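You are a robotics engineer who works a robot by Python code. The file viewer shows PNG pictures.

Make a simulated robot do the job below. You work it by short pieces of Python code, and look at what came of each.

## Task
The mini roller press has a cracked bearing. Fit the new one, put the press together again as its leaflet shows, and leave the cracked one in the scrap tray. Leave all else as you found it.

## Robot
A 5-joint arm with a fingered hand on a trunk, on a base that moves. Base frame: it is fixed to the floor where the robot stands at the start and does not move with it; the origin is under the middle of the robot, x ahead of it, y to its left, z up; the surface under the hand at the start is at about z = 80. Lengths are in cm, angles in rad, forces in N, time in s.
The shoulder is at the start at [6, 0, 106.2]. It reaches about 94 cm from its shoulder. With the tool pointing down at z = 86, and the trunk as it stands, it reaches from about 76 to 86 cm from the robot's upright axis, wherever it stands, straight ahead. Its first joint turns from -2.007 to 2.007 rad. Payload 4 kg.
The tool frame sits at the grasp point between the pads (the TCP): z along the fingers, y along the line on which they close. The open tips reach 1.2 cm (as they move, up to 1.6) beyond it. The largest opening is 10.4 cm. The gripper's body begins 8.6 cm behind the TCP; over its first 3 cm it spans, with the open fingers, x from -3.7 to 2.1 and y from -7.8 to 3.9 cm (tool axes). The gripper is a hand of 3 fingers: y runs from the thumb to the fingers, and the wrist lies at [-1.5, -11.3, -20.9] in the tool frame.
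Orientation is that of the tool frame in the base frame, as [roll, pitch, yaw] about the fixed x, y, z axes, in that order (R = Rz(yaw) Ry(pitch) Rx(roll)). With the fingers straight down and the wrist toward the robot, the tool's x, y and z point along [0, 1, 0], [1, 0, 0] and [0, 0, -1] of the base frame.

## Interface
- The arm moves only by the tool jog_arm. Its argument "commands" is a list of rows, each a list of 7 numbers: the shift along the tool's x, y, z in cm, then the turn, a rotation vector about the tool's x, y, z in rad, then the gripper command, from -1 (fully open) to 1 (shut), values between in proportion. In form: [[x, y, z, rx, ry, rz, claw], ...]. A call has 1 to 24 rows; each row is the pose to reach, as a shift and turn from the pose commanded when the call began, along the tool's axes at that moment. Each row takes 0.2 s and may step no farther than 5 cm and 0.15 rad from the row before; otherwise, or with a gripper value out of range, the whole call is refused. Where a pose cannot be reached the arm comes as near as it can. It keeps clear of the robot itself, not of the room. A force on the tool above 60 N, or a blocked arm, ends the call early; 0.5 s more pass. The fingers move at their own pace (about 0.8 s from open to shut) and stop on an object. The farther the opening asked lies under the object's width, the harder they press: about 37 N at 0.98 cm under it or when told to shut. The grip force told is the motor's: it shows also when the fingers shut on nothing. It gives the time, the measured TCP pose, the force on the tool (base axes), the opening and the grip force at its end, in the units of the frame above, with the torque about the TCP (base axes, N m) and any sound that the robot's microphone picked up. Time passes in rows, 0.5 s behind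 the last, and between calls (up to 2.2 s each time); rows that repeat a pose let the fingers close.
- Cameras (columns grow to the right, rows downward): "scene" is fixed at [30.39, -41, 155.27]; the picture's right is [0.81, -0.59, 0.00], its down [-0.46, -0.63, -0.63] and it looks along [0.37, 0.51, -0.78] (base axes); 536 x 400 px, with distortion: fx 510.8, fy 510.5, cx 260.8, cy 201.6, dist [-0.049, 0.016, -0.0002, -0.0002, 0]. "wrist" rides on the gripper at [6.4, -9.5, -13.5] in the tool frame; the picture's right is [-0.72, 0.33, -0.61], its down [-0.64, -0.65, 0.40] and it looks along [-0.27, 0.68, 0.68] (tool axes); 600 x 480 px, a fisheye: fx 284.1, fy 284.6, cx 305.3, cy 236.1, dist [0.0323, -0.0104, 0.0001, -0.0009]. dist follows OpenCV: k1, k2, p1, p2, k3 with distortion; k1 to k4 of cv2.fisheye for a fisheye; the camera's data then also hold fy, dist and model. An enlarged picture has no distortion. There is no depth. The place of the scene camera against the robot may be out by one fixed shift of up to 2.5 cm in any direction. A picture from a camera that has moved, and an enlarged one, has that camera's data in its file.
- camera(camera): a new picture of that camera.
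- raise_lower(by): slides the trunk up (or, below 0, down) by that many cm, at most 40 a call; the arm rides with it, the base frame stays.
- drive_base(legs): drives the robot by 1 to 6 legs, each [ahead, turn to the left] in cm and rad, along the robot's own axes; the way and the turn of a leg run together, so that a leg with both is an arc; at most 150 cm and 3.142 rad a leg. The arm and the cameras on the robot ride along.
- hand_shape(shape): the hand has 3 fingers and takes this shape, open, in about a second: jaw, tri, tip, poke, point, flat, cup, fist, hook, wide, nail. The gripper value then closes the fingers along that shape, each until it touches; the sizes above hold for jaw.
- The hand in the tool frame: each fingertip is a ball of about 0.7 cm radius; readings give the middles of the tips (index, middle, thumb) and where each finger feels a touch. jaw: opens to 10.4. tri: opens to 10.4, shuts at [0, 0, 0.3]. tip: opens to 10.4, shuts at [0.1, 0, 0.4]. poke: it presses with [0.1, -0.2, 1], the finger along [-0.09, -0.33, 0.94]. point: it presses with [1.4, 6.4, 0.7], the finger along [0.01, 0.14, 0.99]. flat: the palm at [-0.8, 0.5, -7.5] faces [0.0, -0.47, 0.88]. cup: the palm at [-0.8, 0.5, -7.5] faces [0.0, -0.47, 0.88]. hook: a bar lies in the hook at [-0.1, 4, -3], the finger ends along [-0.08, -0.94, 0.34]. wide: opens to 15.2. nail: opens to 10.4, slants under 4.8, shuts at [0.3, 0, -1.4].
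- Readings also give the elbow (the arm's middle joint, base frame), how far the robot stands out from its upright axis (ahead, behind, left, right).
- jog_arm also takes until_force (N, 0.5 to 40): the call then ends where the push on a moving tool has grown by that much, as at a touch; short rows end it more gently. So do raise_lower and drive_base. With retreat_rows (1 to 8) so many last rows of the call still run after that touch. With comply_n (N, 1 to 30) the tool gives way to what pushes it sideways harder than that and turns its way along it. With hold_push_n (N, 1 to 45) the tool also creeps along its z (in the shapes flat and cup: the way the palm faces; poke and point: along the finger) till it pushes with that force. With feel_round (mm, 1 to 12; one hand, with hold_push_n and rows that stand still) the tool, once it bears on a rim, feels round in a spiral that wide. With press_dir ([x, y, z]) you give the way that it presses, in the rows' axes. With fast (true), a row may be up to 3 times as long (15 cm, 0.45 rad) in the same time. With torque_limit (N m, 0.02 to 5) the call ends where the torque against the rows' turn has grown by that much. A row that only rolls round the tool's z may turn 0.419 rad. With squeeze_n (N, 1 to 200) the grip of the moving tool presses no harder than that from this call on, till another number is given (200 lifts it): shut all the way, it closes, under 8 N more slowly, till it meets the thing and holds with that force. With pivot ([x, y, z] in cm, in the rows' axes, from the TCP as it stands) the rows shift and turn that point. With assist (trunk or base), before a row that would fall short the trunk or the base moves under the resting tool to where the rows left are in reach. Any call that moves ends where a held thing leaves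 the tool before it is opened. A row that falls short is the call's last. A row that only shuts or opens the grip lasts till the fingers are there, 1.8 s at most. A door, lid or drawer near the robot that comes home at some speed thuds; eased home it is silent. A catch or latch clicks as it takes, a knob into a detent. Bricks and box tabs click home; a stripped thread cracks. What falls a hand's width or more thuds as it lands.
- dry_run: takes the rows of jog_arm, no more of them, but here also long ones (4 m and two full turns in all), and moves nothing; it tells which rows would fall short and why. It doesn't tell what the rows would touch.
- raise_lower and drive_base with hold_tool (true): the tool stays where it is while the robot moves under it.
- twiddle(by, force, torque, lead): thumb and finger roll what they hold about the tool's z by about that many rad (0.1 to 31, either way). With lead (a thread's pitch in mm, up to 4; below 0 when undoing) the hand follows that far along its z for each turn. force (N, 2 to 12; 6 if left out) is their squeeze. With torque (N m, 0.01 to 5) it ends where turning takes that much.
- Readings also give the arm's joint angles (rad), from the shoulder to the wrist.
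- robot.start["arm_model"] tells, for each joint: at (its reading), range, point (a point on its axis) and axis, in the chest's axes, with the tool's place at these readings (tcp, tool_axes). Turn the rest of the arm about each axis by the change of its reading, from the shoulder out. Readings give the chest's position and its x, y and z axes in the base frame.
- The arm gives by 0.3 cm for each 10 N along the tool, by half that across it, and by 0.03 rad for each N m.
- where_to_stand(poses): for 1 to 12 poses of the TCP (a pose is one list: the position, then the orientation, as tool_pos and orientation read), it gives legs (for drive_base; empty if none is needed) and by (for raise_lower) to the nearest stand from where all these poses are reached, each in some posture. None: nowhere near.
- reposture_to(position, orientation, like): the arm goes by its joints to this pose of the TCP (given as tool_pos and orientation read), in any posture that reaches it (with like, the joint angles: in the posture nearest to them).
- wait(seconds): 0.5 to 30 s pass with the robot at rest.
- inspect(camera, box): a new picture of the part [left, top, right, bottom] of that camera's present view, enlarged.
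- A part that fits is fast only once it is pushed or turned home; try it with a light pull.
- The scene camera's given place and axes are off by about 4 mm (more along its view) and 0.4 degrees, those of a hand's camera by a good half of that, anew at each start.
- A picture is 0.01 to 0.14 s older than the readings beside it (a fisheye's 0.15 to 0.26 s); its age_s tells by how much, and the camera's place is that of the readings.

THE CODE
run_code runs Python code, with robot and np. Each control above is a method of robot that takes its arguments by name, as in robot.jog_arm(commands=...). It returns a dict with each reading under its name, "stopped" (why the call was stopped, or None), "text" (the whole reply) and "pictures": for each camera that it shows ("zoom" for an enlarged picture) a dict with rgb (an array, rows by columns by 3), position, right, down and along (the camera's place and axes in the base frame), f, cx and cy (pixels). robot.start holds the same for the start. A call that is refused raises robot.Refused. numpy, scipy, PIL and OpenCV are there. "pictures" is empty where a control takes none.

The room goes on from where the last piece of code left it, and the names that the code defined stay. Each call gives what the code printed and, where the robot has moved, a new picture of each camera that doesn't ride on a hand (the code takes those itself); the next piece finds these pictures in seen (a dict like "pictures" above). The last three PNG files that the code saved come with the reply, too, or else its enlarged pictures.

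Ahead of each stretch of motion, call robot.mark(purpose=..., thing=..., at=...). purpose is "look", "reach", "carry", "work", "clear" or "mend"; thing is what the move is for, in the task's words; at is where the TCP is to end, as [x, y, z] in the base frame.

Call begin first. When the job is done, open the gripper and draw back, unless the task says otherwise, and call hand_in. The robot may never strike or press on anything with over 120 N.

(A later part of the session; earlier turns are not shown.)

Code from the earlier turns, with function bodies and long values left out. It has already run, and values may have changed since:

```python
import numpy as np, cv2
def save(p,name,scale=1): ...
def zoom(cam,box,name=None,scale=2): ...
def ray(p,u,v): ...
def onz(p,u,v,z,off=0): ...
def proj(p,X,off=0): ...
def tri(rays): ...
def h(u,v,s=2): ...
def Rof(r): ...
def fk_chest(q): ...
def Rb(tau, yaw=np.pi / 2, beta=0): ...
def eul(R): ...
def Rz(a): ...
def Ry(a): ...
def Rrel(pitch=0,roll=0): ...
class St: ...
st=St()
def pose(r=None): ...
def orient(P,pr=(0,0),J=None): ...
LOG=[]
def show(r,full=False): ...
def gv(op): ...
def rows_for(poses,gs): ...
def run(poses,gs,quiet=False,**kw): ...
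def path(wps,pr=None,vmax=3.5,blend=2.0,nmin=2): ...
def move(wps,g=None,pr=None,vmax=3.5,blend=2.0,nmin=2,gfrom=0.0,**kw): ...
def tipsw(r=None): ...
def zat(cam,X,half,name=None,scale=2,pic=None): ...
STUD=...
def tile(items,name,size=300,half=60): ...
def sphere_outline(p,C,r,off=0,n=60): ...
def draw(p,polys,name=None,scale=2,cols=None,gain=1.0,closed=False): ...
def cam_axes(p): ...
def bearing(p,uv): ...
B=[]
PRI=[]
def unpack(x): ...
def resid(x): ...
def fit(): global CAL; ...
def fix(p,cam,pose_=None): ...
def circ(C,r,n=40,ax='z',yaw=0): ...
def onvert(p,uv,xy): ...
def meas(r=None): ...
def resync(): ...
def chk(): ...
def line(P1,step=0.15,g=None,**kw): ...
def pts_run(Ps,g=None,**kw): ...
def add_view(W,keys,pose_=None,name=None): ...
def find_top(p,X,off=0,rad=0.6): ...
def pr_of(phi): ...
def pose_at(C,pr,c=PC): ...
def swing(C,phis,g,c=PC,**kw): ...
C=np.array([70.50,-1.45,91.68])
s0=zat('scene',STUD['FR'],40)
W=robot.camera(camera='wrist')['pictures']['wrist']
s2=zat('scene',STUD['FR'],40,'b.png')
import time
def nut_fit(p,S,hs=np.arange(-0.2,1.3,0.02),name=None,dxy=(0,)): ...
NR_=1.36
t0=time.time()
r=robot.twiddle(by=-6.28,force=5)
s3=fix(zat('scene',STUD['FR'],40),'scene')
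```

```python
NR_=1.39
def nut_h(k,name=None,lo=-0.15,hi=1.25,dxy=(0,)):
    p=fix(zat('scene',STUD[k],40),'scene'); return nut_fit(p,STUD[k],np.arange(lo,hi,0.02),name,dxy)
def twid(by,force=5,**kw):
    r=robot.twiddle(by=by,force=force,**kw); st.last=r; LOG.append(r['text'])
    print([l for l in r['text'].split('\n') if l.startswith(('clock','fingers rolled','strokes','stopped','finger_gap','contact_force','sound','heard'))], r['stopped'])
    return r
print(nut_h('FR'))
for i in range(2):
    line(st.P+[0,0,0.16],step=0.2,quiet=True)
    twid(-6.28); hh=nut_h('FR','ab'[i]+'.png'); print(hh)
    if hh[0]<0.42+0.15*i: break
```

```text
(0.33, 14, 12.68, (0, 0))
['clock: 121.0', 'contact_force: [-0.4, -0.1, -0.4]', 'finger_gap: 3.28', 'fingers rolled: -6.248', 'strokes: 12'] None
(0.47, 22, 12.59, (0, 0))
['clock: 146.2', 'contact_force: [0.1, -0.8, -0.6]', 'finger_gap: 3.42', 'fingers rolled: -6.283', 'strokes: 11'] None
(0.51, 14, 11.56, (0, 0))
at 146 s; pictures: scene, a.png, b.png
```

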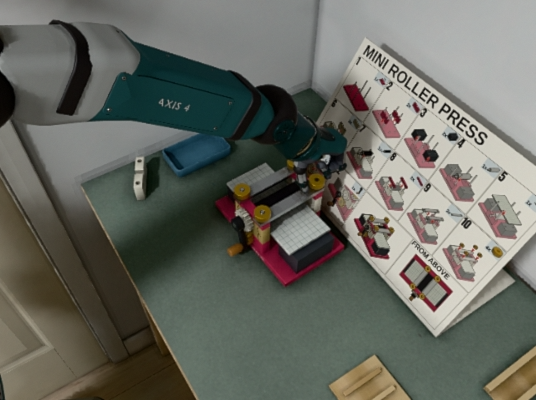

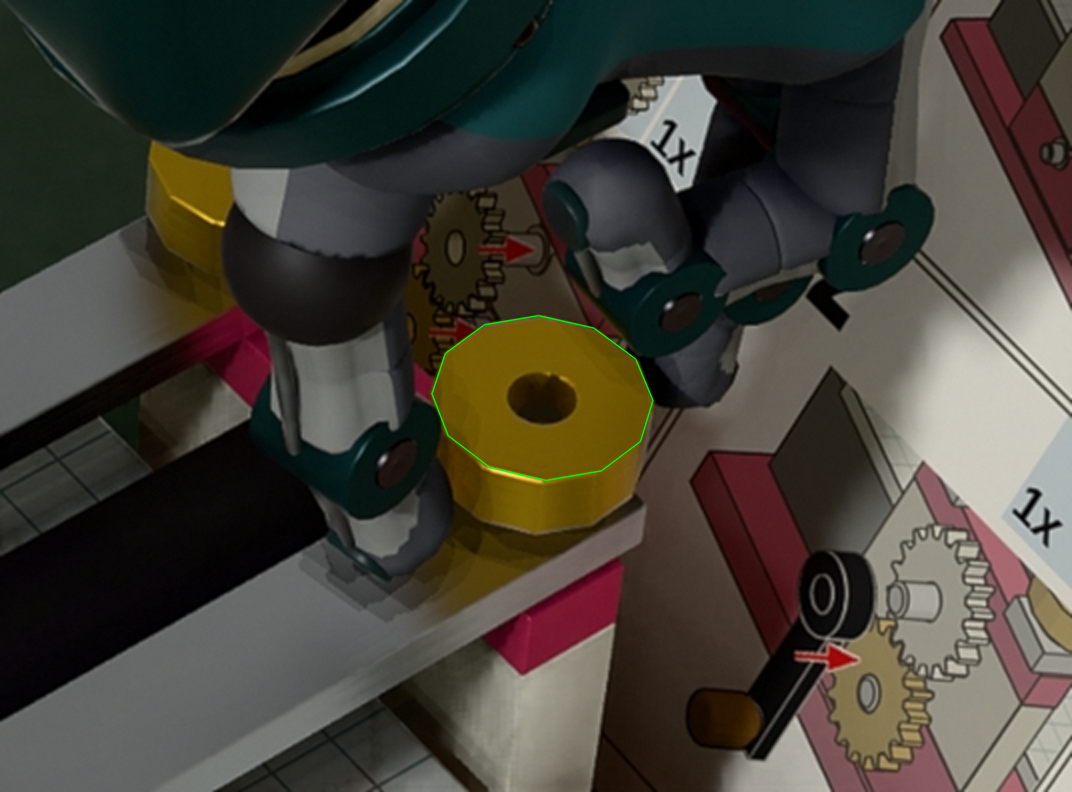

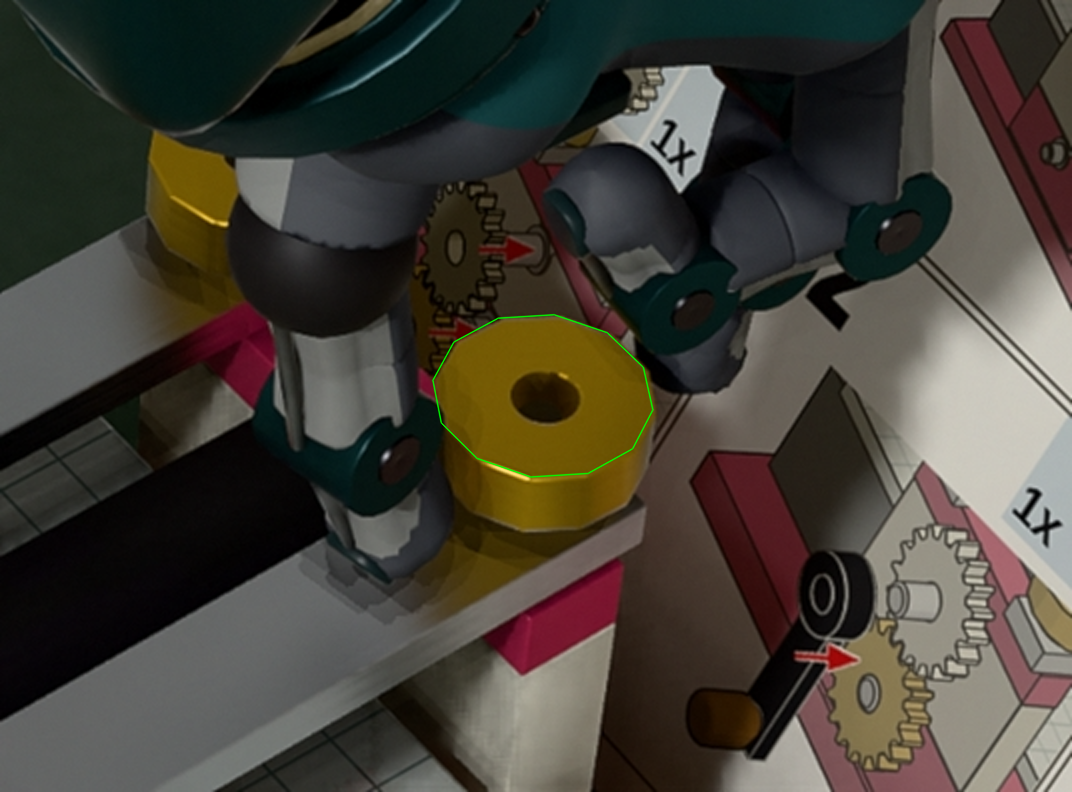

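```python
robot.mark(purpose='carry',thing='far right nut',at=[64,-18.5,81.2])
P=st.P.copy(); P[2]=92.37
r=pts_run([P]*3,g=1.0,squeeze_n=6)
r=pts_run([P+[0,0,dz] for dz in (0.15,0.35,0.6,1.0,1.5)],until_force=4); print(r['stopped']); chk()
W=robot.camera(camera='wrist')['pictures']['wrist']
HN0=zat('wrist',st.P,45,'a.png',1.2,pic=W)
zat('scene',STUD['FR'],40,'b.png')
```

```text
clock: 147.8 | tool_pos: [70.61, -1.53, 92.31] | orientation: [-3.141, 0.001, 1.524] | contact_force: [-1.8, 0.4, 0.5] | mean force: [-1.31, 0.0, 0.37] | wrist_torque: [-0.02, -0.02, 0.0] | finger_gap: 2.26 | finger_force: 5.6 | fingertips: [[0.02, 1.79, 0.43], [-0.89, -0.26, -5.45], [-0.02, -2.17, 0.3]] | touch: [[0.02, 1.28, 0.38], -, [-0.02, -1.55, 0.27]] | joints allow a turn about the tool's z of: [0.0, 0.0]
clock: 149.3 | tool_pos: [70.59, -1.41, 93.77] | orientation: [-3.141, 0.0, 1.525] | contact_force: [-0.4, 0.6, -0.2] | wrist_torque: [-0.01, 0.02, 0.0] | finger_gap: 2.26 | finger_force: 5.5 | fingertips: [[0.02, 1.79, 0.43], [-0.86, -0.21, -5.88], [0.02, -2.02, 0.27]] | touch: [[-0.08, 1.29, 0.37], -, [0.01, -1.49, 0.34]] | joints allow a turn about the tool's z of: [0.0, 0.0]
None
cmd [70.648 -1.487 93.87 ] meas-cmd [-0.099  0.089 -0.136] rot [0.    0.001 0.001]
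at 150 s; pictures: scene, a.png, b.png
```

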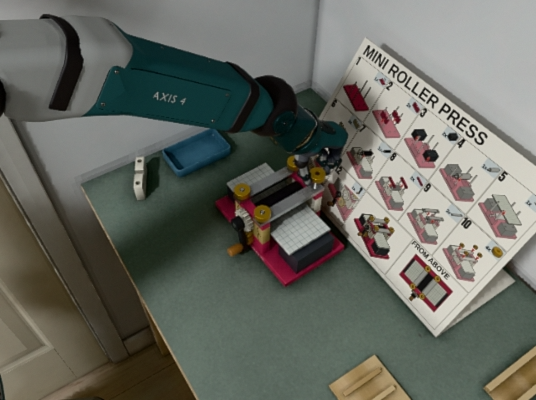

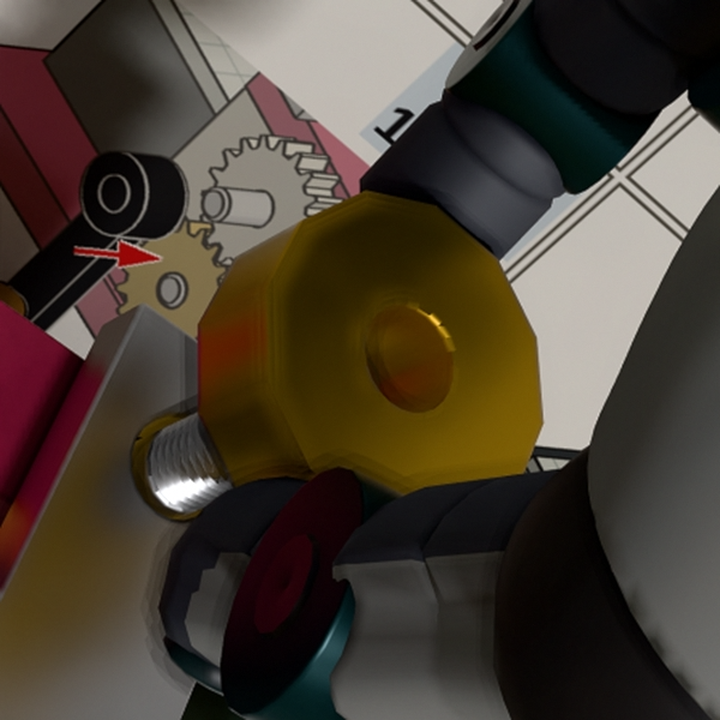

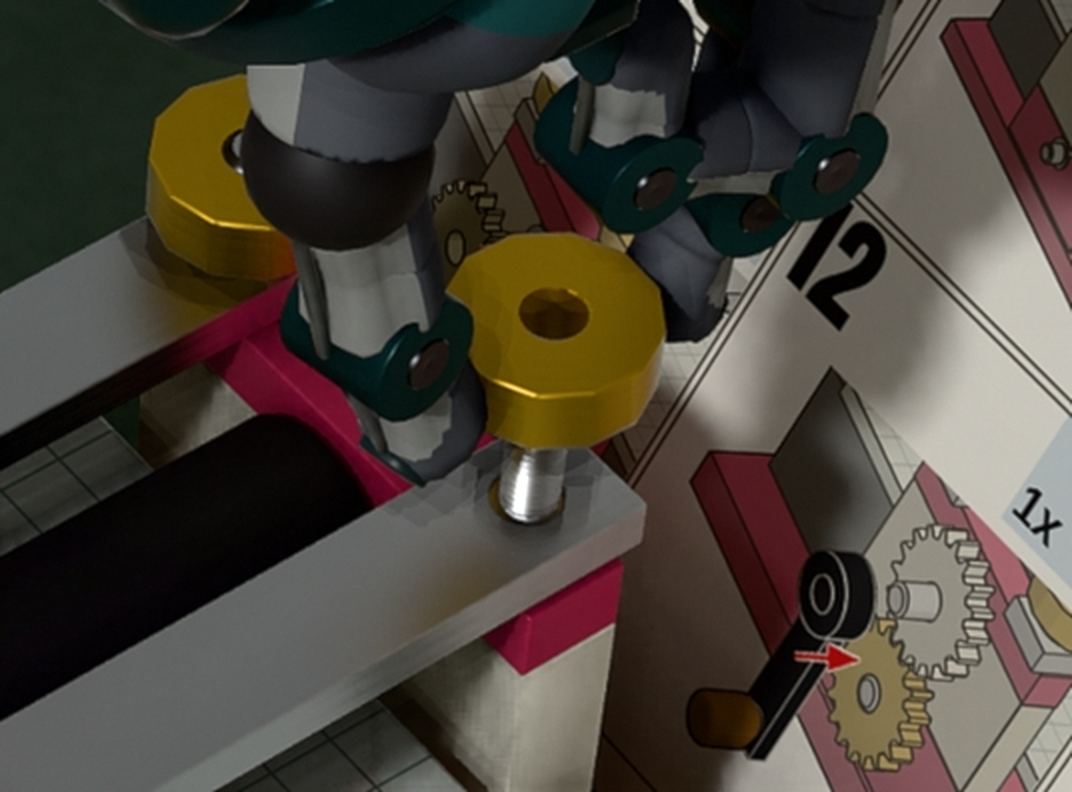

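```python
PARK={}
def resync_line(a,b):
    """after a stop: the commanded pose lies on the line a-b"""
    P,R=meas(); a=np.array(a,float); d=np.array(b,float)-a; d/=np.linalg.norm(d)
    st.P=a+d*np.dot(P-a,d); st.R=orient(st.P,st.pr)
def down_to(z,zs,uf=2,g=None,**kw):
    """straight down: quick to zs, then in small rows to z, ending at a touch"""
    a=st.P.copy(); zz=[]; cur=a[2]
    while cur>z+1e-6 and len(zz)<24:
        stp=0.12 if cur<=zs+1e-6 else min(0.5,max(0.15,cur-zs))
        cur=max(z,cur-stp); zz.append(cur)
    r=pts_run([[a[0],a[1],q] for q in zz],g=g,until_force=uf,**kw)
    if r['stopped']: resync_line(a,a-[0,0,1])
    return r
r=move([[70.0,-3.5,95.0],[65.0,-16,92.0],[64,-18.5,87],[64,-18.5,82.2]],blend=3)
r=down_to(80.5,81.5); chk()
zat('scene',st.P,30,'b.png')
```

```text
clock: 152.2 | tool_pos: [64.15, -18.42, 82.11] | orientation: [-3.139, -0.003, 1.233] | contact_force: [0.8, 0.6, -0.3] | wrist_torque: [0.03, 0.02, 0.0] | finger_gap: 2.26 | finger_force: 5.8 | fingertips: [[0.02, 1.79, 0.43], [-0.86, -0.21, -5.88], [0.02, -2.02, 0.27]] | touch: [[-0.09, 1.31, 0.36], -, [-0.03, -1.45, 0.28]] | joints allow a turn about the tool's z of: [0.0, 0.0]
clock: 153.8 | tool_pos: [63.83, -18.44, 81.29] | orientation: [-3.139, -0.001, 1.233] | contact_force: [0.1, -0.1, -0.3] | wrist_torque: [0.01, 0.0, -0.01] | finger_gap: 2.26 | finger_force: 6.3 | fingertips: [[0.02, 1.79, 0.43], [-0.86, -0.21, -5.88], [0.02, -2.02, 0.27]] | touch: [[-0.04, 1.38, 0.48], -, [0.14, -1.54, 0.28]] | joints allow a turn about the tool's z of: [0.0, 0.0] | stopped in row 5: the force on the tool changed by as much as was asked; the commanded pose now lies on the row's line, as far along as the tool got
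cmd [ 64.    -18.5    81.319] meas-cmd [-0.054  0.054  0.   ] rot [ 0.002  0.001 -0.003]
at 154 s; pictures: scene, b.png
```

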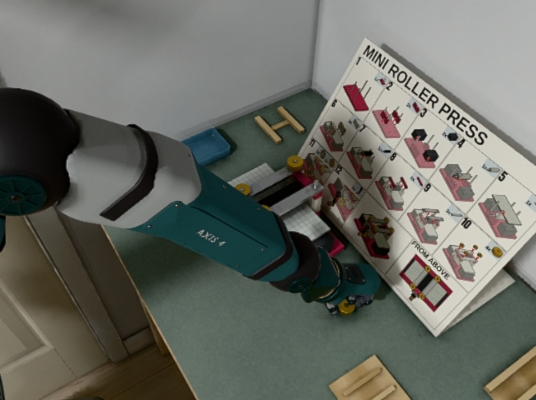

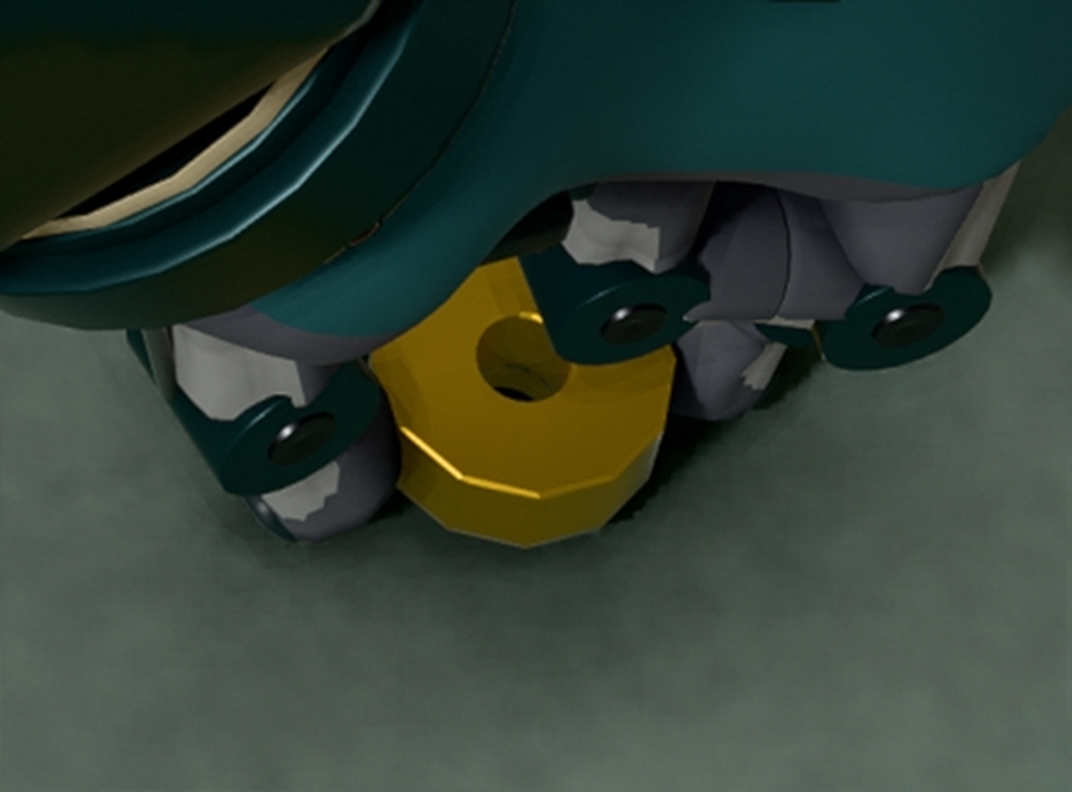

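```python
PARK['FR']=st.P.copy()
PRI.append(lambda d:(d['pts']['FR'][:2]-[70.47,-1.48])/0.04)
s=fit()
robot.mark(purpose='clear',thing='far right nut',at=[64,-18.5,85])
r=pts_run([st.P]*2,g=gv(3.8),quiet=True)
def go(wps,end,g=None,**kw):
    """path through wps to the pinch-centre pose end=(C,phi)"""
    C,phi=end; pr=pr_of(phi); P,R=pose_at(C,pr)
    r=move(list(wps)+[P],g=g,pr=pr,**kw); st.phi=phi
    return r
k='NR'; C=STUD[k].copy(); C[2]=91.68
robot.mark(purpose='reach',thing='near right nut',at=list(map(float,C+[0,0,0.3])))
r=go([[64,-18.5,88],[61,-10,95.5]],(C+[0,0,2.8],-0.6),g=gv(4.0),blend=3); chk()
W=robot.camera(camera='wrist')['pictures']['wrist']; save(W,'a.png',1.5)
print(proj(W,np.array(list(STUD.values()))))
vid=add_view(W,['NL','NR','FL'],name='b.png'); s=fit()
```

```text
cost 23.224060372645148 n 93
wrist [ 0.107 -0.002  0.244 -0.    -0.002  0.001] scene [-1.386 -1.05   1.517  0.004  0.003 -0.005]
press [64.921  1.477 92.026] -0.37001708223777774 11.23005288328157 5.820337122064707 sd [0.038 0.037 0.053 0.003 0.04  0.021]
{'NL': array([59.325,  4.424, 92.026]), 'NR': array([59.287, -1.396, 92.026]), 'FL': array([70.555,  4.351, 92.026]), 'FR': array([70.517, -1.469, 92.026])}
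clock: 157.9 | tool_pos: [59.39, -1.63, 94.66] | orientation: [3.141, -0.545, 0.871] | contact_force: [-1.0, -0.3, -0.7] | wrist_torque: [0.0, -0.01, 0.02] | finger_gap: 3.96 | finger_force: 0.0 | fingertips: [[-0.07, 2.71, 0.39], [-0.89, -0.47, -4.68], [0.01, -2.75, 0.25]] | joints allow a turn about the tool's z of: [0.0, 0.0]
cmd [59.28  -1.639 94.739] meas-cmd [ 0.022 -0.007 -0.075] rot [ 0.002 -0.002 -0.002]
[[205.025 332.081]
 [288.281 313.512]
 [188.246 216.088]
 [250.75  207.036]]
cost 32.564474028224026 n 108
wrist [ 0.083  0.051  0.235 -0.    -0.     0.005] scene [-1.315 -0.776  1.265  0.005  0.004 -0.002]
press [64.988  1.496 92.116] -0.5756846143108894 11.185457631223477 5.795804319223189 sd [0.033 0.028 0.046 0.002 0.031 0.016]
{'NL': array([59.425,  4.45 , 92.116]), 'NR': array([59.366, -1.346, 92.116]), 'FL': array([70.61 ,  4.338, 92.116]), 'FR': array([70.551, -1.458, 92.116])}
at 158 s; pictures: scene, a.png, b.png
```

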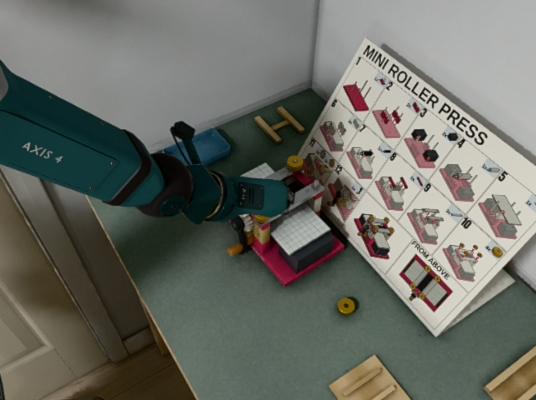

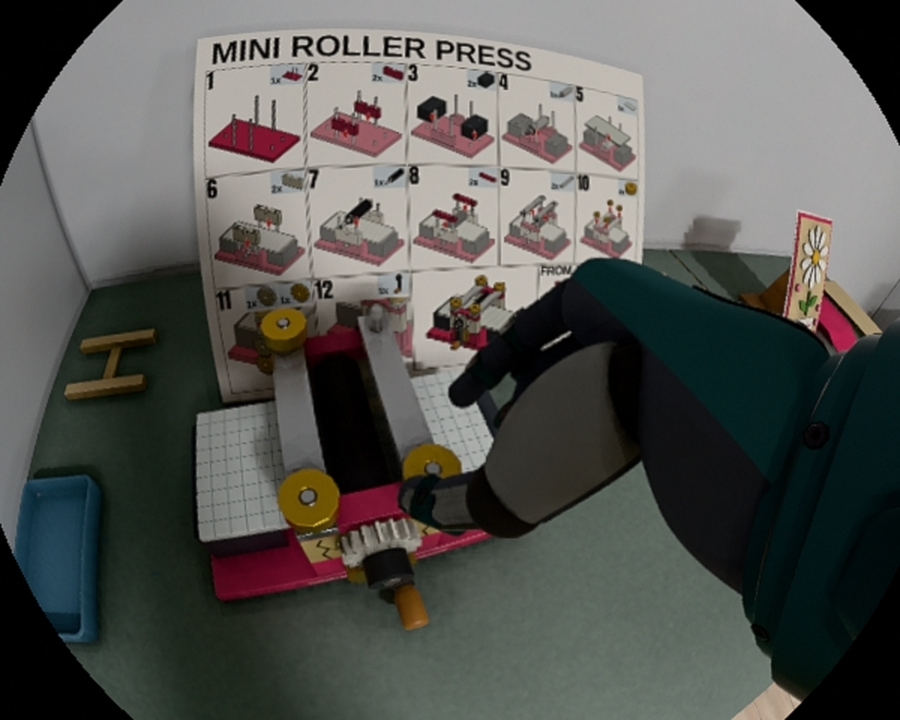

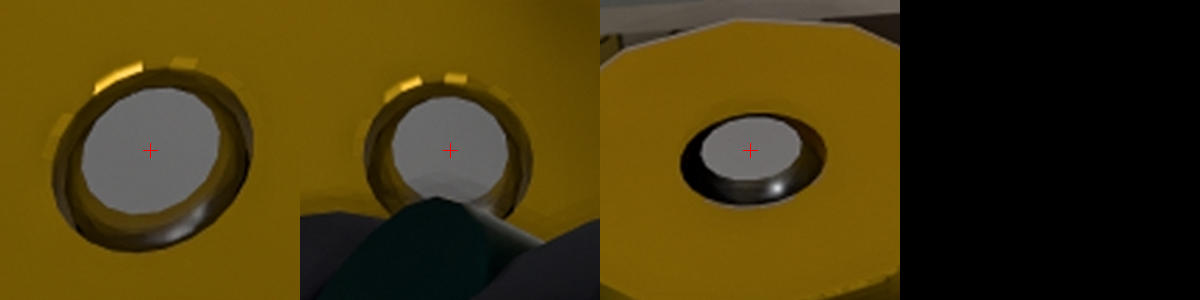

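```python
PRI[0]=lambda d:(d['c'][2]-92.0)/0.1
def loosen(k,C,phi0=-0.6):
    P,R=pose_at(C,pr_of(phi0)); a=st.P.copy()
    n=max(2,int(np.ceil(np.linalg.norm(P-a)/0.5)))
    r=pts_run([a+(P-a)*f for f in np.arange(1,n+1)/n],until_force=3,quiet=True)
    if r['stopped']: show(r); resync_line(a,P); return False
    robot.mark(purpose='work',thing=k+' nut: undo',at=list(map(float,C+[0,0,0.8])))
    r=swing(C,[phi0]*2,1.0,squeeze_n=35)
    r=swing(C,list(np.linspace(phi0,0,11)[1:]),1.0,torque_limit=0.9); chk()
    return not r['stopped']
C=np.array([59.31,-1.40,91.68])
print(nut_h('NR'))
print(loosen('near right',C))
print(nut_h('NR','a.png'))
W=robot.camera(camera='wrist')['pictures']['wrist']
zat('wrist',st.P,45,'b.png',1.2,pic=W)
```

```text
(-0.13, 0, 6.93, (0, 0))
clock: 161.2 | tool_pos: [59.33, -1.47, 91.8] | orientation: [-3.139, -0.541, 0.871] | contact_force: [-1.0, -1.9, 0.2] | mean force: [-0.21, 0.03, -0.1] | wrist_torque: [0.06, 0.09, -0.04] | finger_gap: 2.09 | finger_force: 17.3 | fingertips: [[0.34, 1.54, 0.44], [-0.79, -0.4, -5.29], [-0.04, -1.89, 0.26]] | touch: [[0.29, 1.13, 0.33], -, [0.02, -1.45, 0.32]] | joints allow a turn about the tool's z of: [0.0, 0.0]
clock: 163.8 | tool_pos: [59.42, -1.76, 91.78] | orientation: [3.14, -0.004, 1.507] | contact_force: [-3.8, -1.6, -0.5] | wrist_torque: [0.0, -0.06, -0.26] | finger_gap: 1.83 | finger_force: 34.8 | fingertips: [[0.03, 1.47, 0.34], [-0.91, -0.26, -5.91], [0.96, -1.76, 0.2]] | touch: [[0.09, 1.08, 0.24], -, [0.77, -1.47, 0.19]] | joints allow a turn about the tool's z of: [0.0, 0.0]
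cmd [59.458 -1.438 92.   ] meas-cmd [-0.001 -0.224 -0.136] rot [ 0.004 -0.002 -0.009]
True
(-0.13, 0, 10.35, (0, 0))
at 165 s; pictures: scene, a.png, b.png
```

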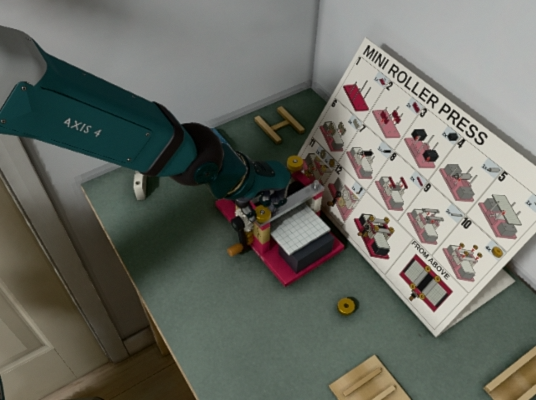

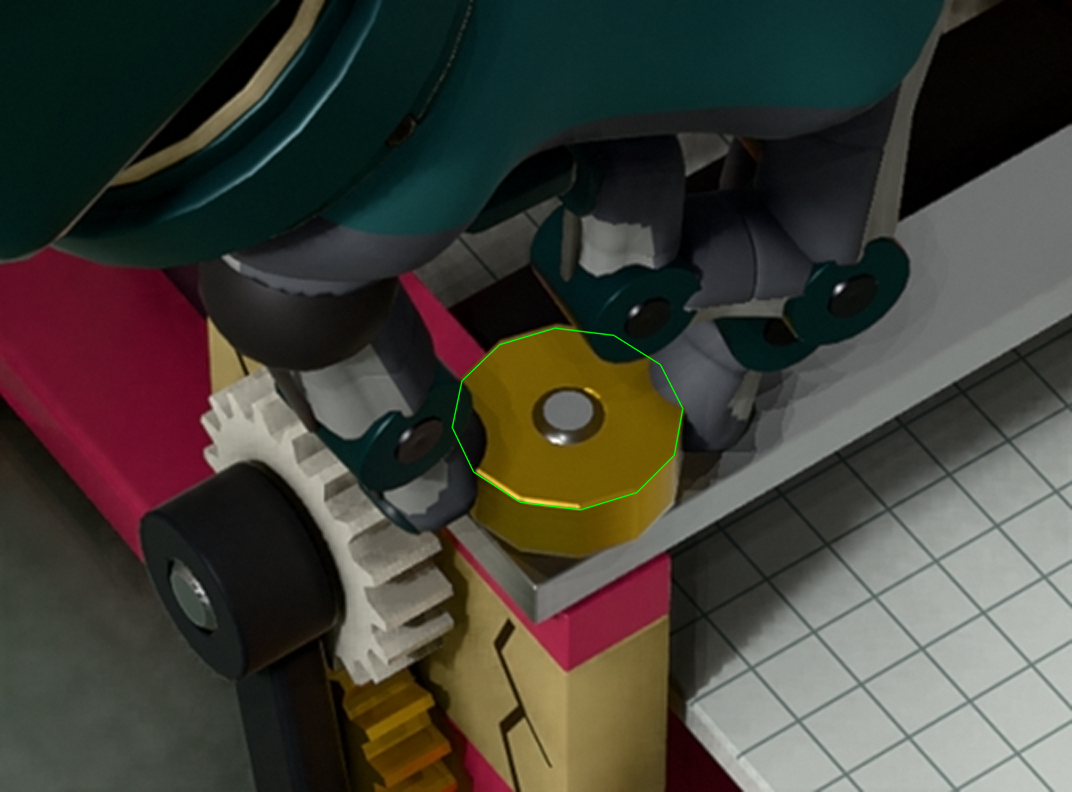

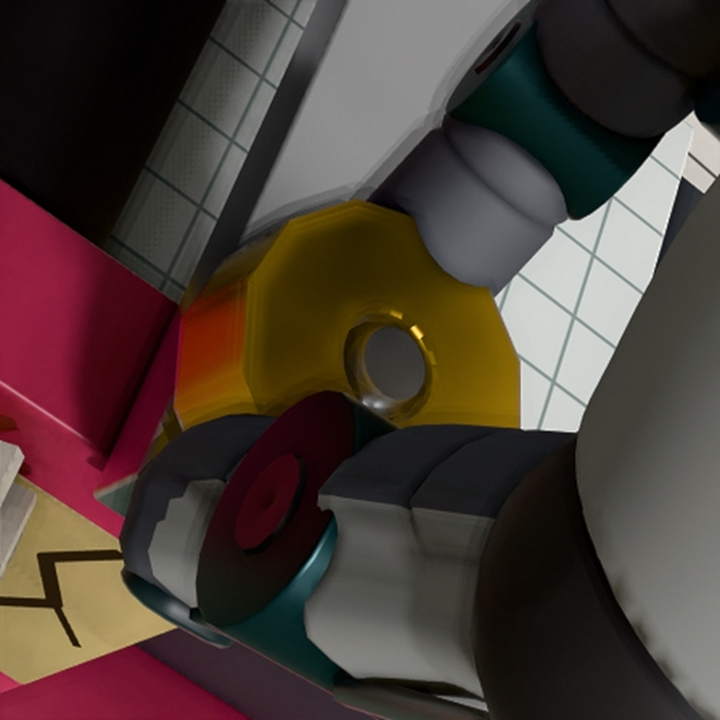

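```python
C[0]-=0.06
r=swing(C,[0.05,0.10,0.15,0.20,0.25],1.0,torque_limit=0.6); chk()
print(nut_h('NR','a.png',lo=-0.3))
```

```text
clock: 168.9 | tool_pos: [60.09, -0.95, 91.76] | orientation: [3.135, 0.193, 1.787] | contact_force: [15.9, 11.0, -6.3] | wrist_torque: [0.02, 0.03, -0.01] | finger_gap: 1.36 | finger_force: 34.9 | fingertips: [[0.24, 0.37, 0.01], [-0.92, -0.18, -6.01], [-0.51, 0.97, -0.9]] | touch: [[0.1, 0.52, 0.0], -, -] | joints allow a turn about the tool's z of: [0.0, 0.0]
cmd [59.389 -1.336 92.   ] meas-cmd [ 0.527  0.256 -0.096] rot [ 0.003 -0.006 -0.002]
(-0.12, 10, 11.67, (0, 0))
at 169 s; pictures: scene, a.png
```

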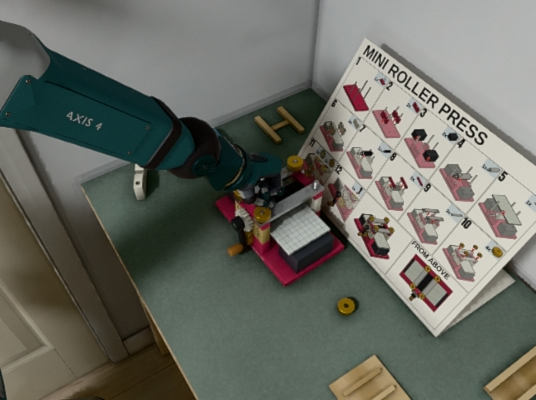

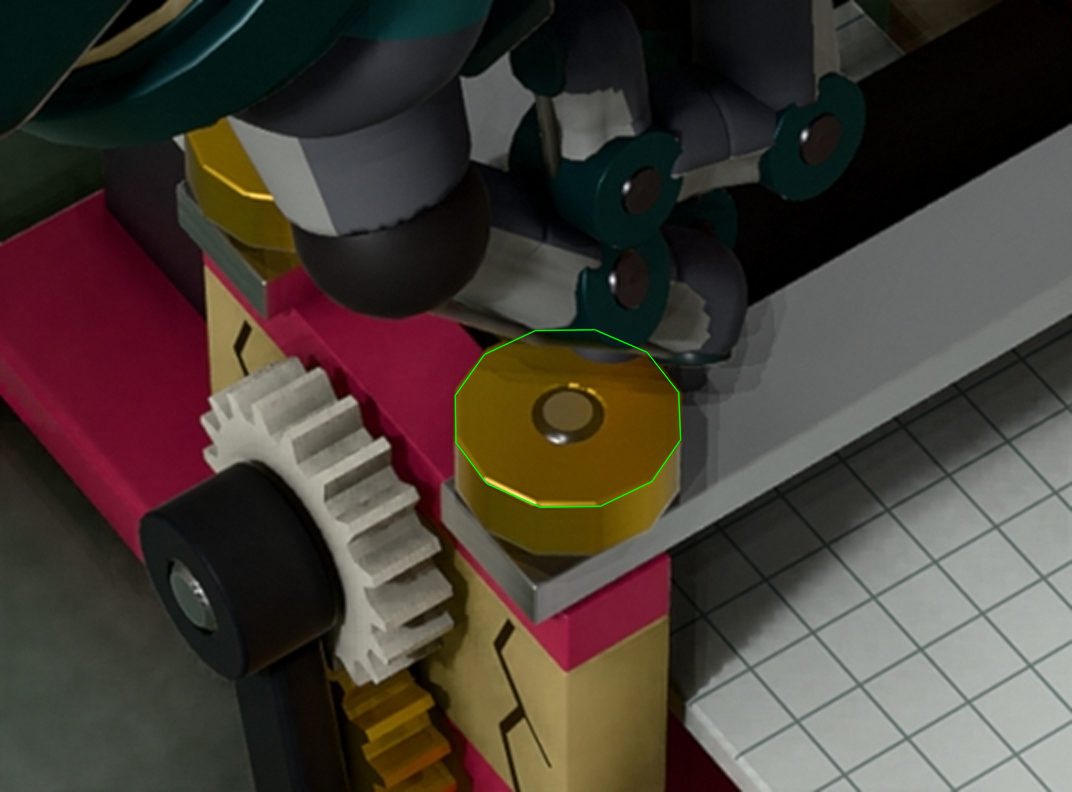

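```python
robot.mark(purpose='mend',thing='near right nut: take a new grip',at=[59.4,-1.44,92.0])
poses=[pose_at(C+[0,0,dz],pr_of(p)) for dz,p in ((0.4,0.25),(0.9,0.22),(1.2,0.16),(1.2,0.1),(1.2,0.04),(1.2,0.0))]
r=run(poses,[gv(3.8)]*6,squeeze_n=10); st.pr=(0.,0.); chk()
print(nut_h('NR','a.png',lo=-0.3))
```

```text
clock: 170.9 | tool_pos: [59.52, -1.34, 93.09] | orientation: [3.141, 0.001, 1.517] | contact_force: [0.9, -0.8, -0.8] | wrist_torque: [0.02, -0.01, 0.02] | finger_gap: 3.85 | finger_force: 0.1 | fingertips: [[-0.02, 2.57, 0.35], [-0.89, -0.37, -4.8], [0.0, -2.71, 0.29]] | joints allow a turn about the tool's z of: [0.0, 0.0]
cmd [59.398 -1.438 93.2  ] meas-cmd [ 0.069  0.068 -0.051] rot [-0.001 -0.001  0.002]
(-0.02, 0, 13.46, (0, 0))
at 171 s; pictures: scene, a.png
```

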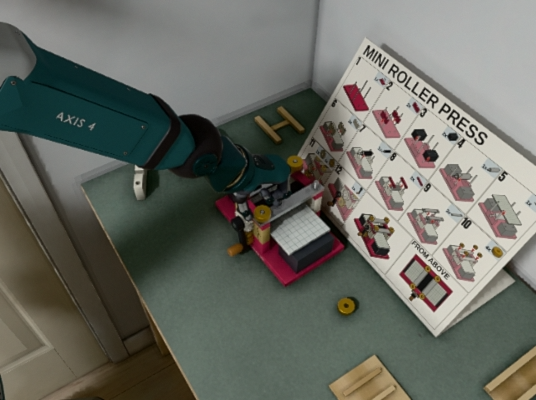

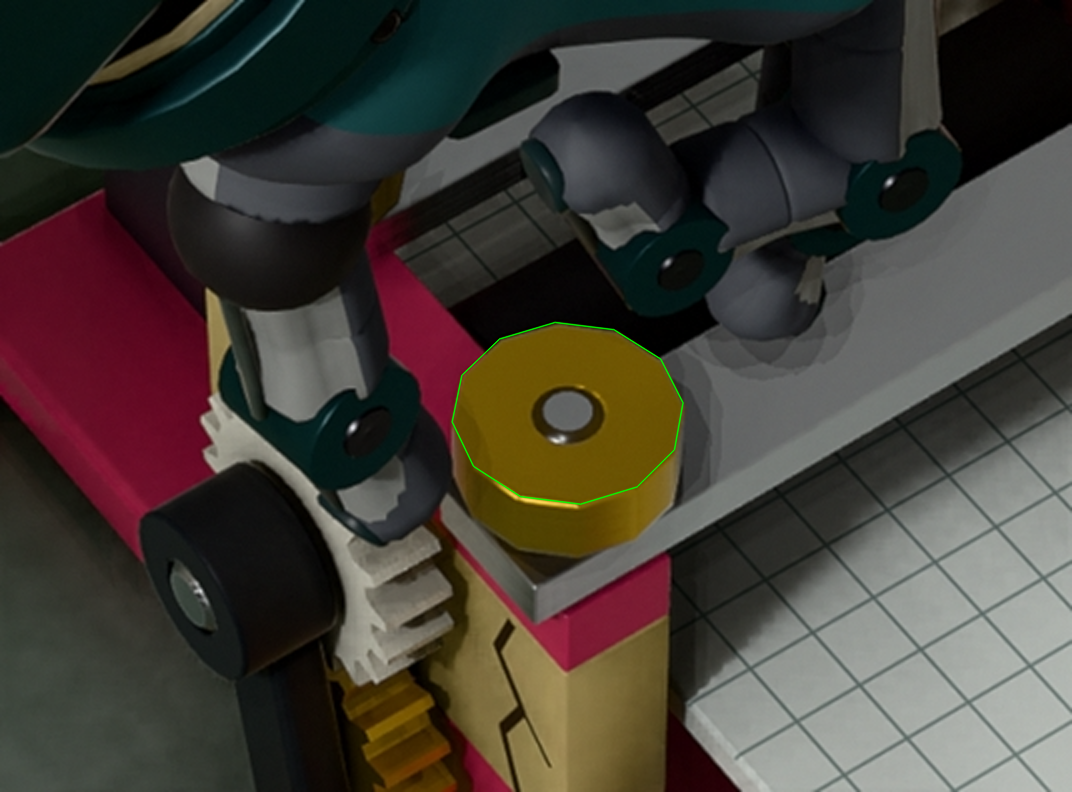

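```python
r=line([59.40,-1.44,92.02],step=0.4,g=gv(3.4),quiet=True)
robot.mark(purpose='work',thing='near right nut: undo',at=[59.4,-1.44,92.5])
r=twid(-6.28,force=6); print(nut_h('NR','a.png',lo=-0.3))
```

```text
['clock: 198.7', 'contact_force: [-1.6, -0.3, -0.9]', 'finger_gap: 3.01', 'fingers rolled: -6.283', 'strokes: 12'] None
(0.14, 10, 12.16, (0, 0))
at 199 s; pictures: scene, a.png
```

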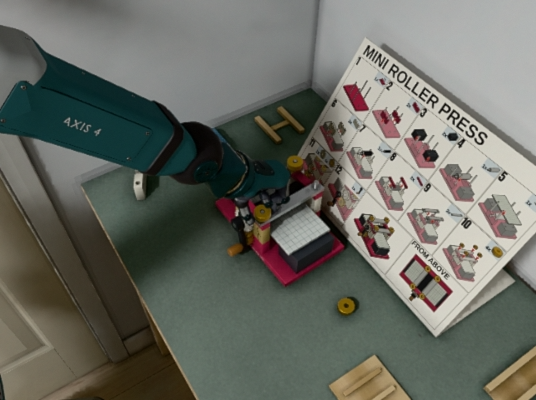

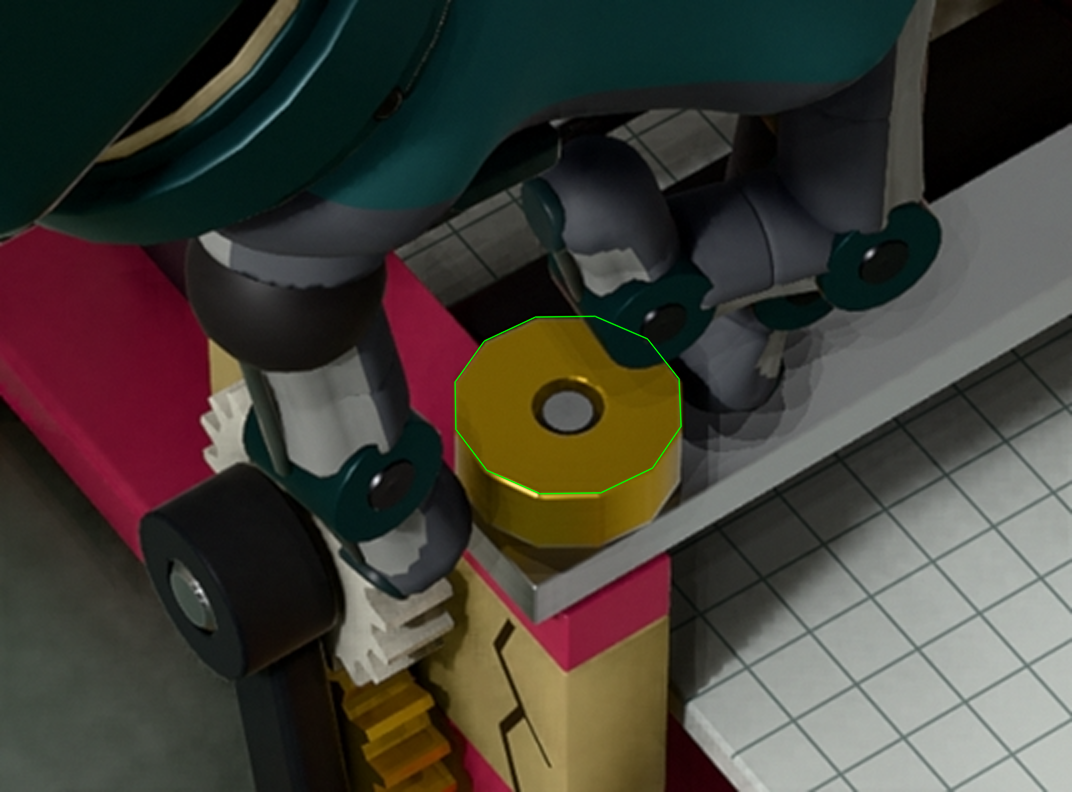

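```python
def roll_off(k,turns,zs):
    for t,z in zip(turns,zs):
        if abs(st.P[2]-z)>0.05: line([st.P[0],st.P[1],z],step=0.2,quiet=True)
        r=twid(-t); print(nut_h(k,lo=-0.3))
        if 'too hard' in r['text']: return False
    return True
def lift_nut(k):
    P=st.P.copy()
    r=pts_run([P]*3,g=1.0,squeeze_n=6)
    r=pts_run([P+[0,0,dz] for dz in (0.12,0.3,0.55,1.0,1.5)],until_force=4)
    if r['stopped']: resync_line(P,P+[0,0,1]); return False
    return True
if roll_off('NR',[6.0,6.0,3.0],[92.15,92.3,92.33]):
    robot.mark(purpose='carry',thing='near right nut',at=[58,-17,81.3])
    print(lift_nut('NR'))
zat('scene',STUD['NR'],40,'b.png')
```

```text
['clock: 225.8', 'contact_force: [-0.4, 0.9, 0.4]', 'finger_gap: 2.95', 'fingers rolled: -5.969', 'strokes: 12'] None
(0.28, 28, 11.92, (0, 0))
['clock: 253.0', 'contact_force: [-0.2, -0.9, 0.0]', 'finger_gap: 2.82', 'fingers rolled: -5.986', 'strokes: 12'] None
(0.42, 12, 12.02, (0, 0))
['clock: 268.0', 'contact_force: [0.0, 0.0, 0.7]', 'finger_gap: 3.21', 'fingers rolled: -2.985', 'strokes: 6'] None
(0.34, 6, 11.09, (0, 0))
clock: 269.5 | tool_pos: [59.28, -1.36, 92.26] | orientation: [3.141, 0.001, 1.517] | contact_force: [-0.9, 0.0, -0.1] | mean force: [-0.19, -0.12, 0.16] | wrist_torque: [0.01, -0.01, 0.0] | finger_gap: 2.37 | finger_force: 5.8 | fingertips: [[0.01, 1.71, 0.33], [-0.83, -0.35, -5.38], [0.11, -2.0, 0.32]] | touch: [[-0.04, 1.16, 0.47], -, [0.0, -1.32, 0.25]] | joints allow a turn about the tool's z of: [0.0, 0.0]
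clock: 271.0 | tool_pos: [59.52, -1.36, 93.67] | orientation: [3.141, 0.001, 1.517] | contact_force: [-0.6, 1.7, -1.1] | wrist_torque: [-0.02, -0.02, 0.01] | finger_gap: 2.37 | finger_force: 5.9 | fingertips: [[0.01, 1.71, 0.33], [-0.77, -0.21, -5.98], [0.11, -2.0, 0.32]] | touch: [[-0.01, 1.29, 0.42], -, [0.1, -1.45, 0.22]] | joints allow a turn about the tool's z of: [0.0, 0.0]
True
at 271 s; pictures: scene, b.png
```

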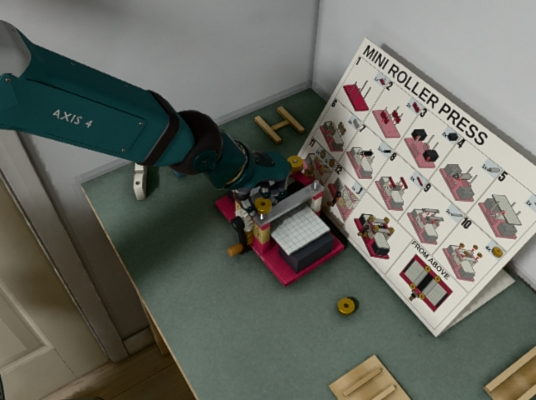

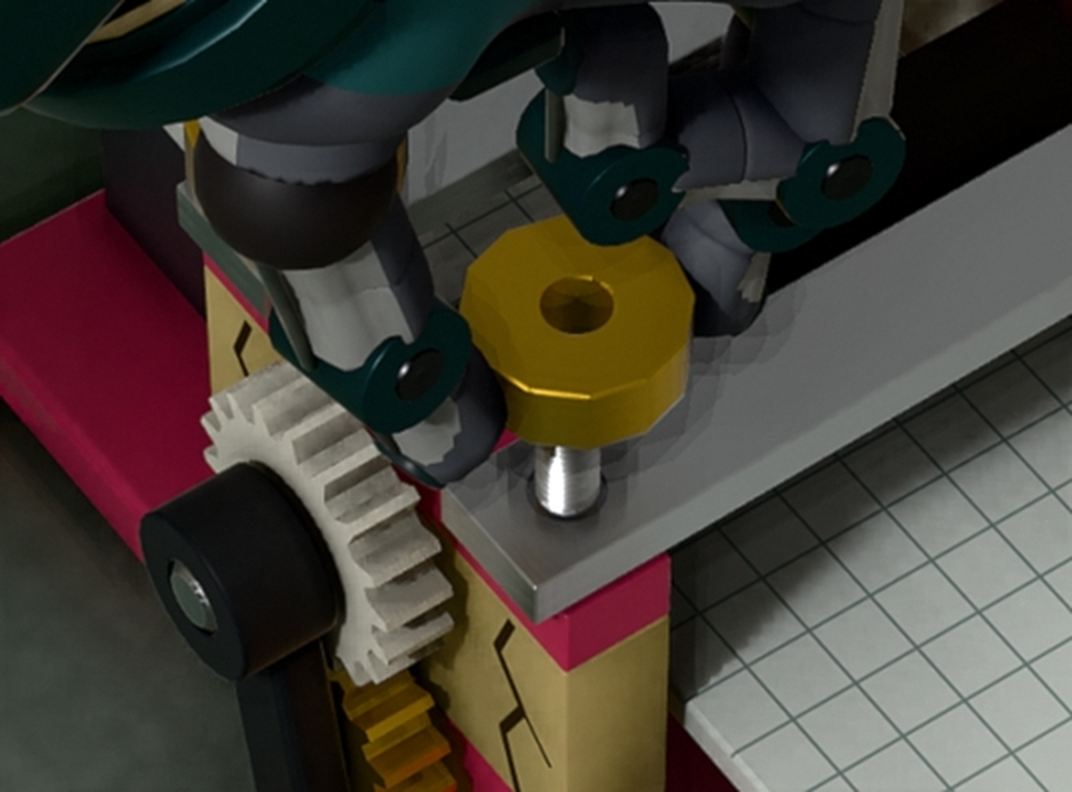

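```python
def set_nut(k,xy,via):
    r=move(via+[[xy[0],xy[1],86.5],[xy[0],xy[1],82.0]],blend=3,quiet=True)
    r=down_to(80.9,81.6); PARK[k]=st.P.copy(); print(k,PARK[k],r['stopped'] is not None)
    if not r['stopped']: return False
    robot.mark(purpose='clear',thing='nut',at=[xy[0],xy[1],85])
    pts_run([st.P]*2,g=gv(3.8),quiet=True); return True
ok=set_nut('NR',(58,-17),[[59.3,-3.5,94.8],[58.3,-14.5,92.5]])
if ok:
    k='NL'; P=np.array([STUD[k][0]+0.05,STUD[k][1]-0.06,92.0])
    robot.mark(purpose='reach',thing='near left nut',at=list(map(float,P)))
    r=move([[58,-17,88],[58.5,-8,95.5],P+[0,0,3.5],P+[0,0,1.8]],g=gv(3.8),blend=3); chk()
    W=robot.camera(camera='wrist')['pictures']['wrist']; save(W,'a.png',1.5)
    vid=add_view(W,['NL','FL'],name='b.png'); s=fit()
```

```text
clock: 275.5 | tool_pos: [58.06, -17.02, 81.12] | orientation: [3.14, 0.0, 1.226] | contact_force: [-0.2, 1.0, 0.8] | wrist_torque: [0.02, -0.02, -0.05] | finger_gap: 2.38 | finger_force: 5.7 | fingertips: [[0.01, 1.71, 0.33], [-0.77, -0.21, -5.98], [0.11, -2.0, 0.32]] | touch: [[0.02, 1.33, 0.52], -, [0.09, -1.35, 0.37]] | joints allow a turn about the tool's z of: [0.0, 0.0] | stopped in row 6: the force on the tool changed by as much as was asked; the commanded pose now lies on the row's line, as far along as the tool got
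NR [ 58.    -17.     81.184] True
clock: 280.2 | tool_pos: [59.47, 4.32, 93.87] | orientation: [-3.142, -0.001, 1.623] | contact_force: [0.1, -1.3, -0.2] | wrist_torque: [-0.05, 0.01, 0.0] | finger_gap: 3.7 | finger_force: 0.0 | fingertips: [[0.05, 2.55, 0.43], [-0.91, -0.41, -4.68], [-0.07, -2.57, 0.31]] | joints allow a turn about the tool's z of: [0.0, 0.0]
cmd [59.475  4.39  93.8  ] meas-cmd [ 0.022 -0.086  0.045] rot [ 0.001 -0.    -0.002]
cost 36.91064482525112 n 120
wrist [ 0.106 -0.088  0.001  0.001  0.001  0.006] scene [-1.688 -1.138  1.701  0.007  0.005 -0.002]
press [64.914  1.491 92.222] -0.5739878187458478 11.270366718936256 5.837915928404135 sd [0.032 0.026 0.051 0.002 0.025 0.013]
{'NL': array([59.308,  4.466, 92.222]), 'NR': array([59.25 , -1.372, 92.222]), 'FL': array([70.578,  4.353, 92.222]), 'FR': array([70.52 , -1.485, 92.222])}
at 280 s; pictures: scene, a.png, b.png
```

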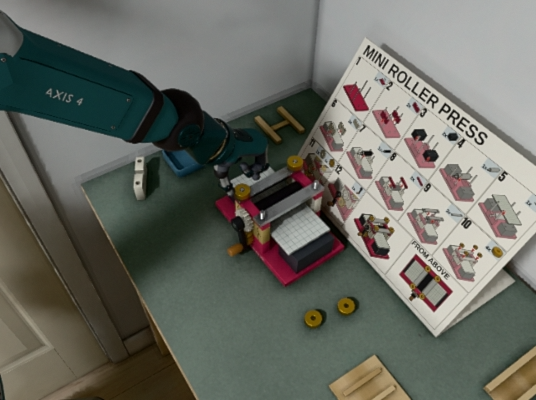

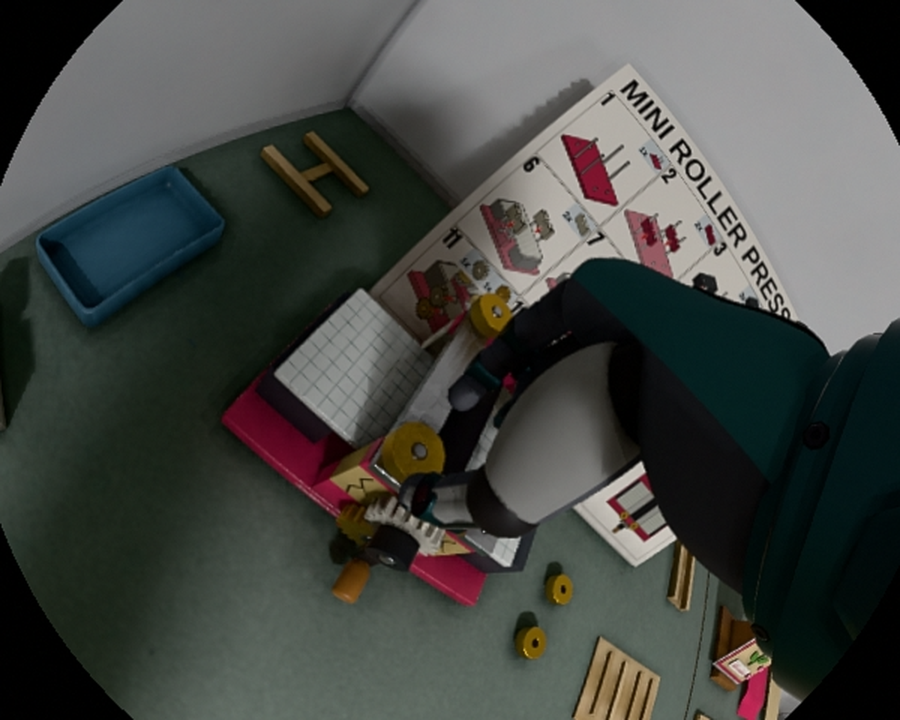

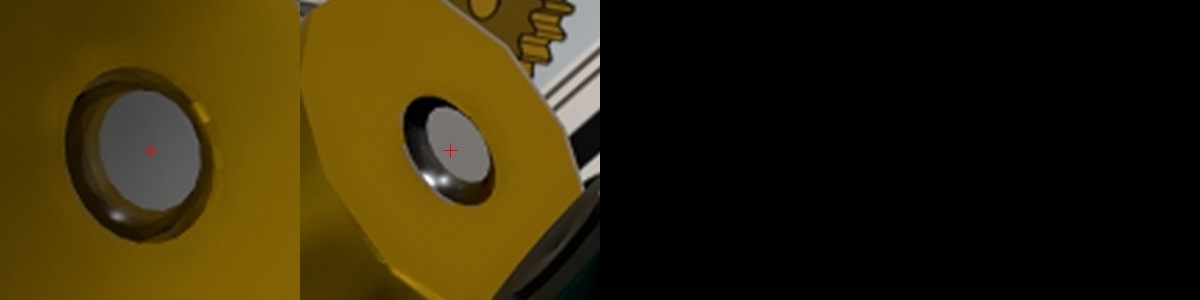

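```python
B[:]=[b for b in B if not (b[1]==vid and b[2]=='FL')]
z=zat('wrist',STUD['FL'],28,pic=W); uv=find_top(z,STUD['FL']); 
B.append(('w',vid,'FL',bearing(z,uv+[5.4,-4.2]),0.0006)); tile([(z,uv+[5.4,-4.2])],'b.png',half=90); s=fit()
P=np.array([59.45,4.42,92.0])
r=line(P,step=0.45,until_force=3,quiet=True); print(r['stopped'])
print(nut_h('NL',lo=-0.4))
robot.mark(purpose='work',thing='near left nut: undo',at=[59.45,4.42,92.4])
r=robot.twiddle(by=-0.6,force=12,torque=0.6); show(r); chk()
print(nut_h('NL','a.png',lo=-0.4))
```

```text
cost 33.202411909084816 n 120
wrist [ 0.091 -0.046 -0.027 -0.    -0.001  0.005] scene [-1.679 -1.171  1.709  0.007  0.004 -0.002]
press [64.91   1.491 92.229] -0.5281635116209028 11.272688030871862 5.840548970053357 sd [0.032 0.026 0.051 0.002 0.025 0.013]
{'NL': array([59.301,  4.463, 92.229]), 'NR': array([59.247, -1.377, 92.229]), 'FL': array([70.573,  4.36 , 92.229]), 'FR': array([70.52 , -1.481, 92.229])}
None
(-0.08, 0, 14.69, (0, 0))
clock: 293.0 | tool_pos: [59.52, 4.34, 91.99] | orientation: [3.14, -0.003, 1.623] | contact_force: [1.1, -0.5, -0.1] | mean force: [-0.22, -0.19, 0.08] | wrist_torque: [0.01, 0.02, 0.02] | finger_gap: 3.36 | finger_force: 0.1 | fingertips: [[-0.04, 2.15, 0.44], [-0.9, -0.36, -5.11], [-0.07, -2.57, 0.31]] | fingers rolled: -0.576 | strokes: 4
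cmd [59.45  4.42 92.  ] meas-cmd [ 0.033 -0.031 -0.012] rot [ 0.002 -0.001 -0.002]
(-0.08, 0, 14.46, (0, 0))
at 293 s; pictures: scene, b.png, a.png
```

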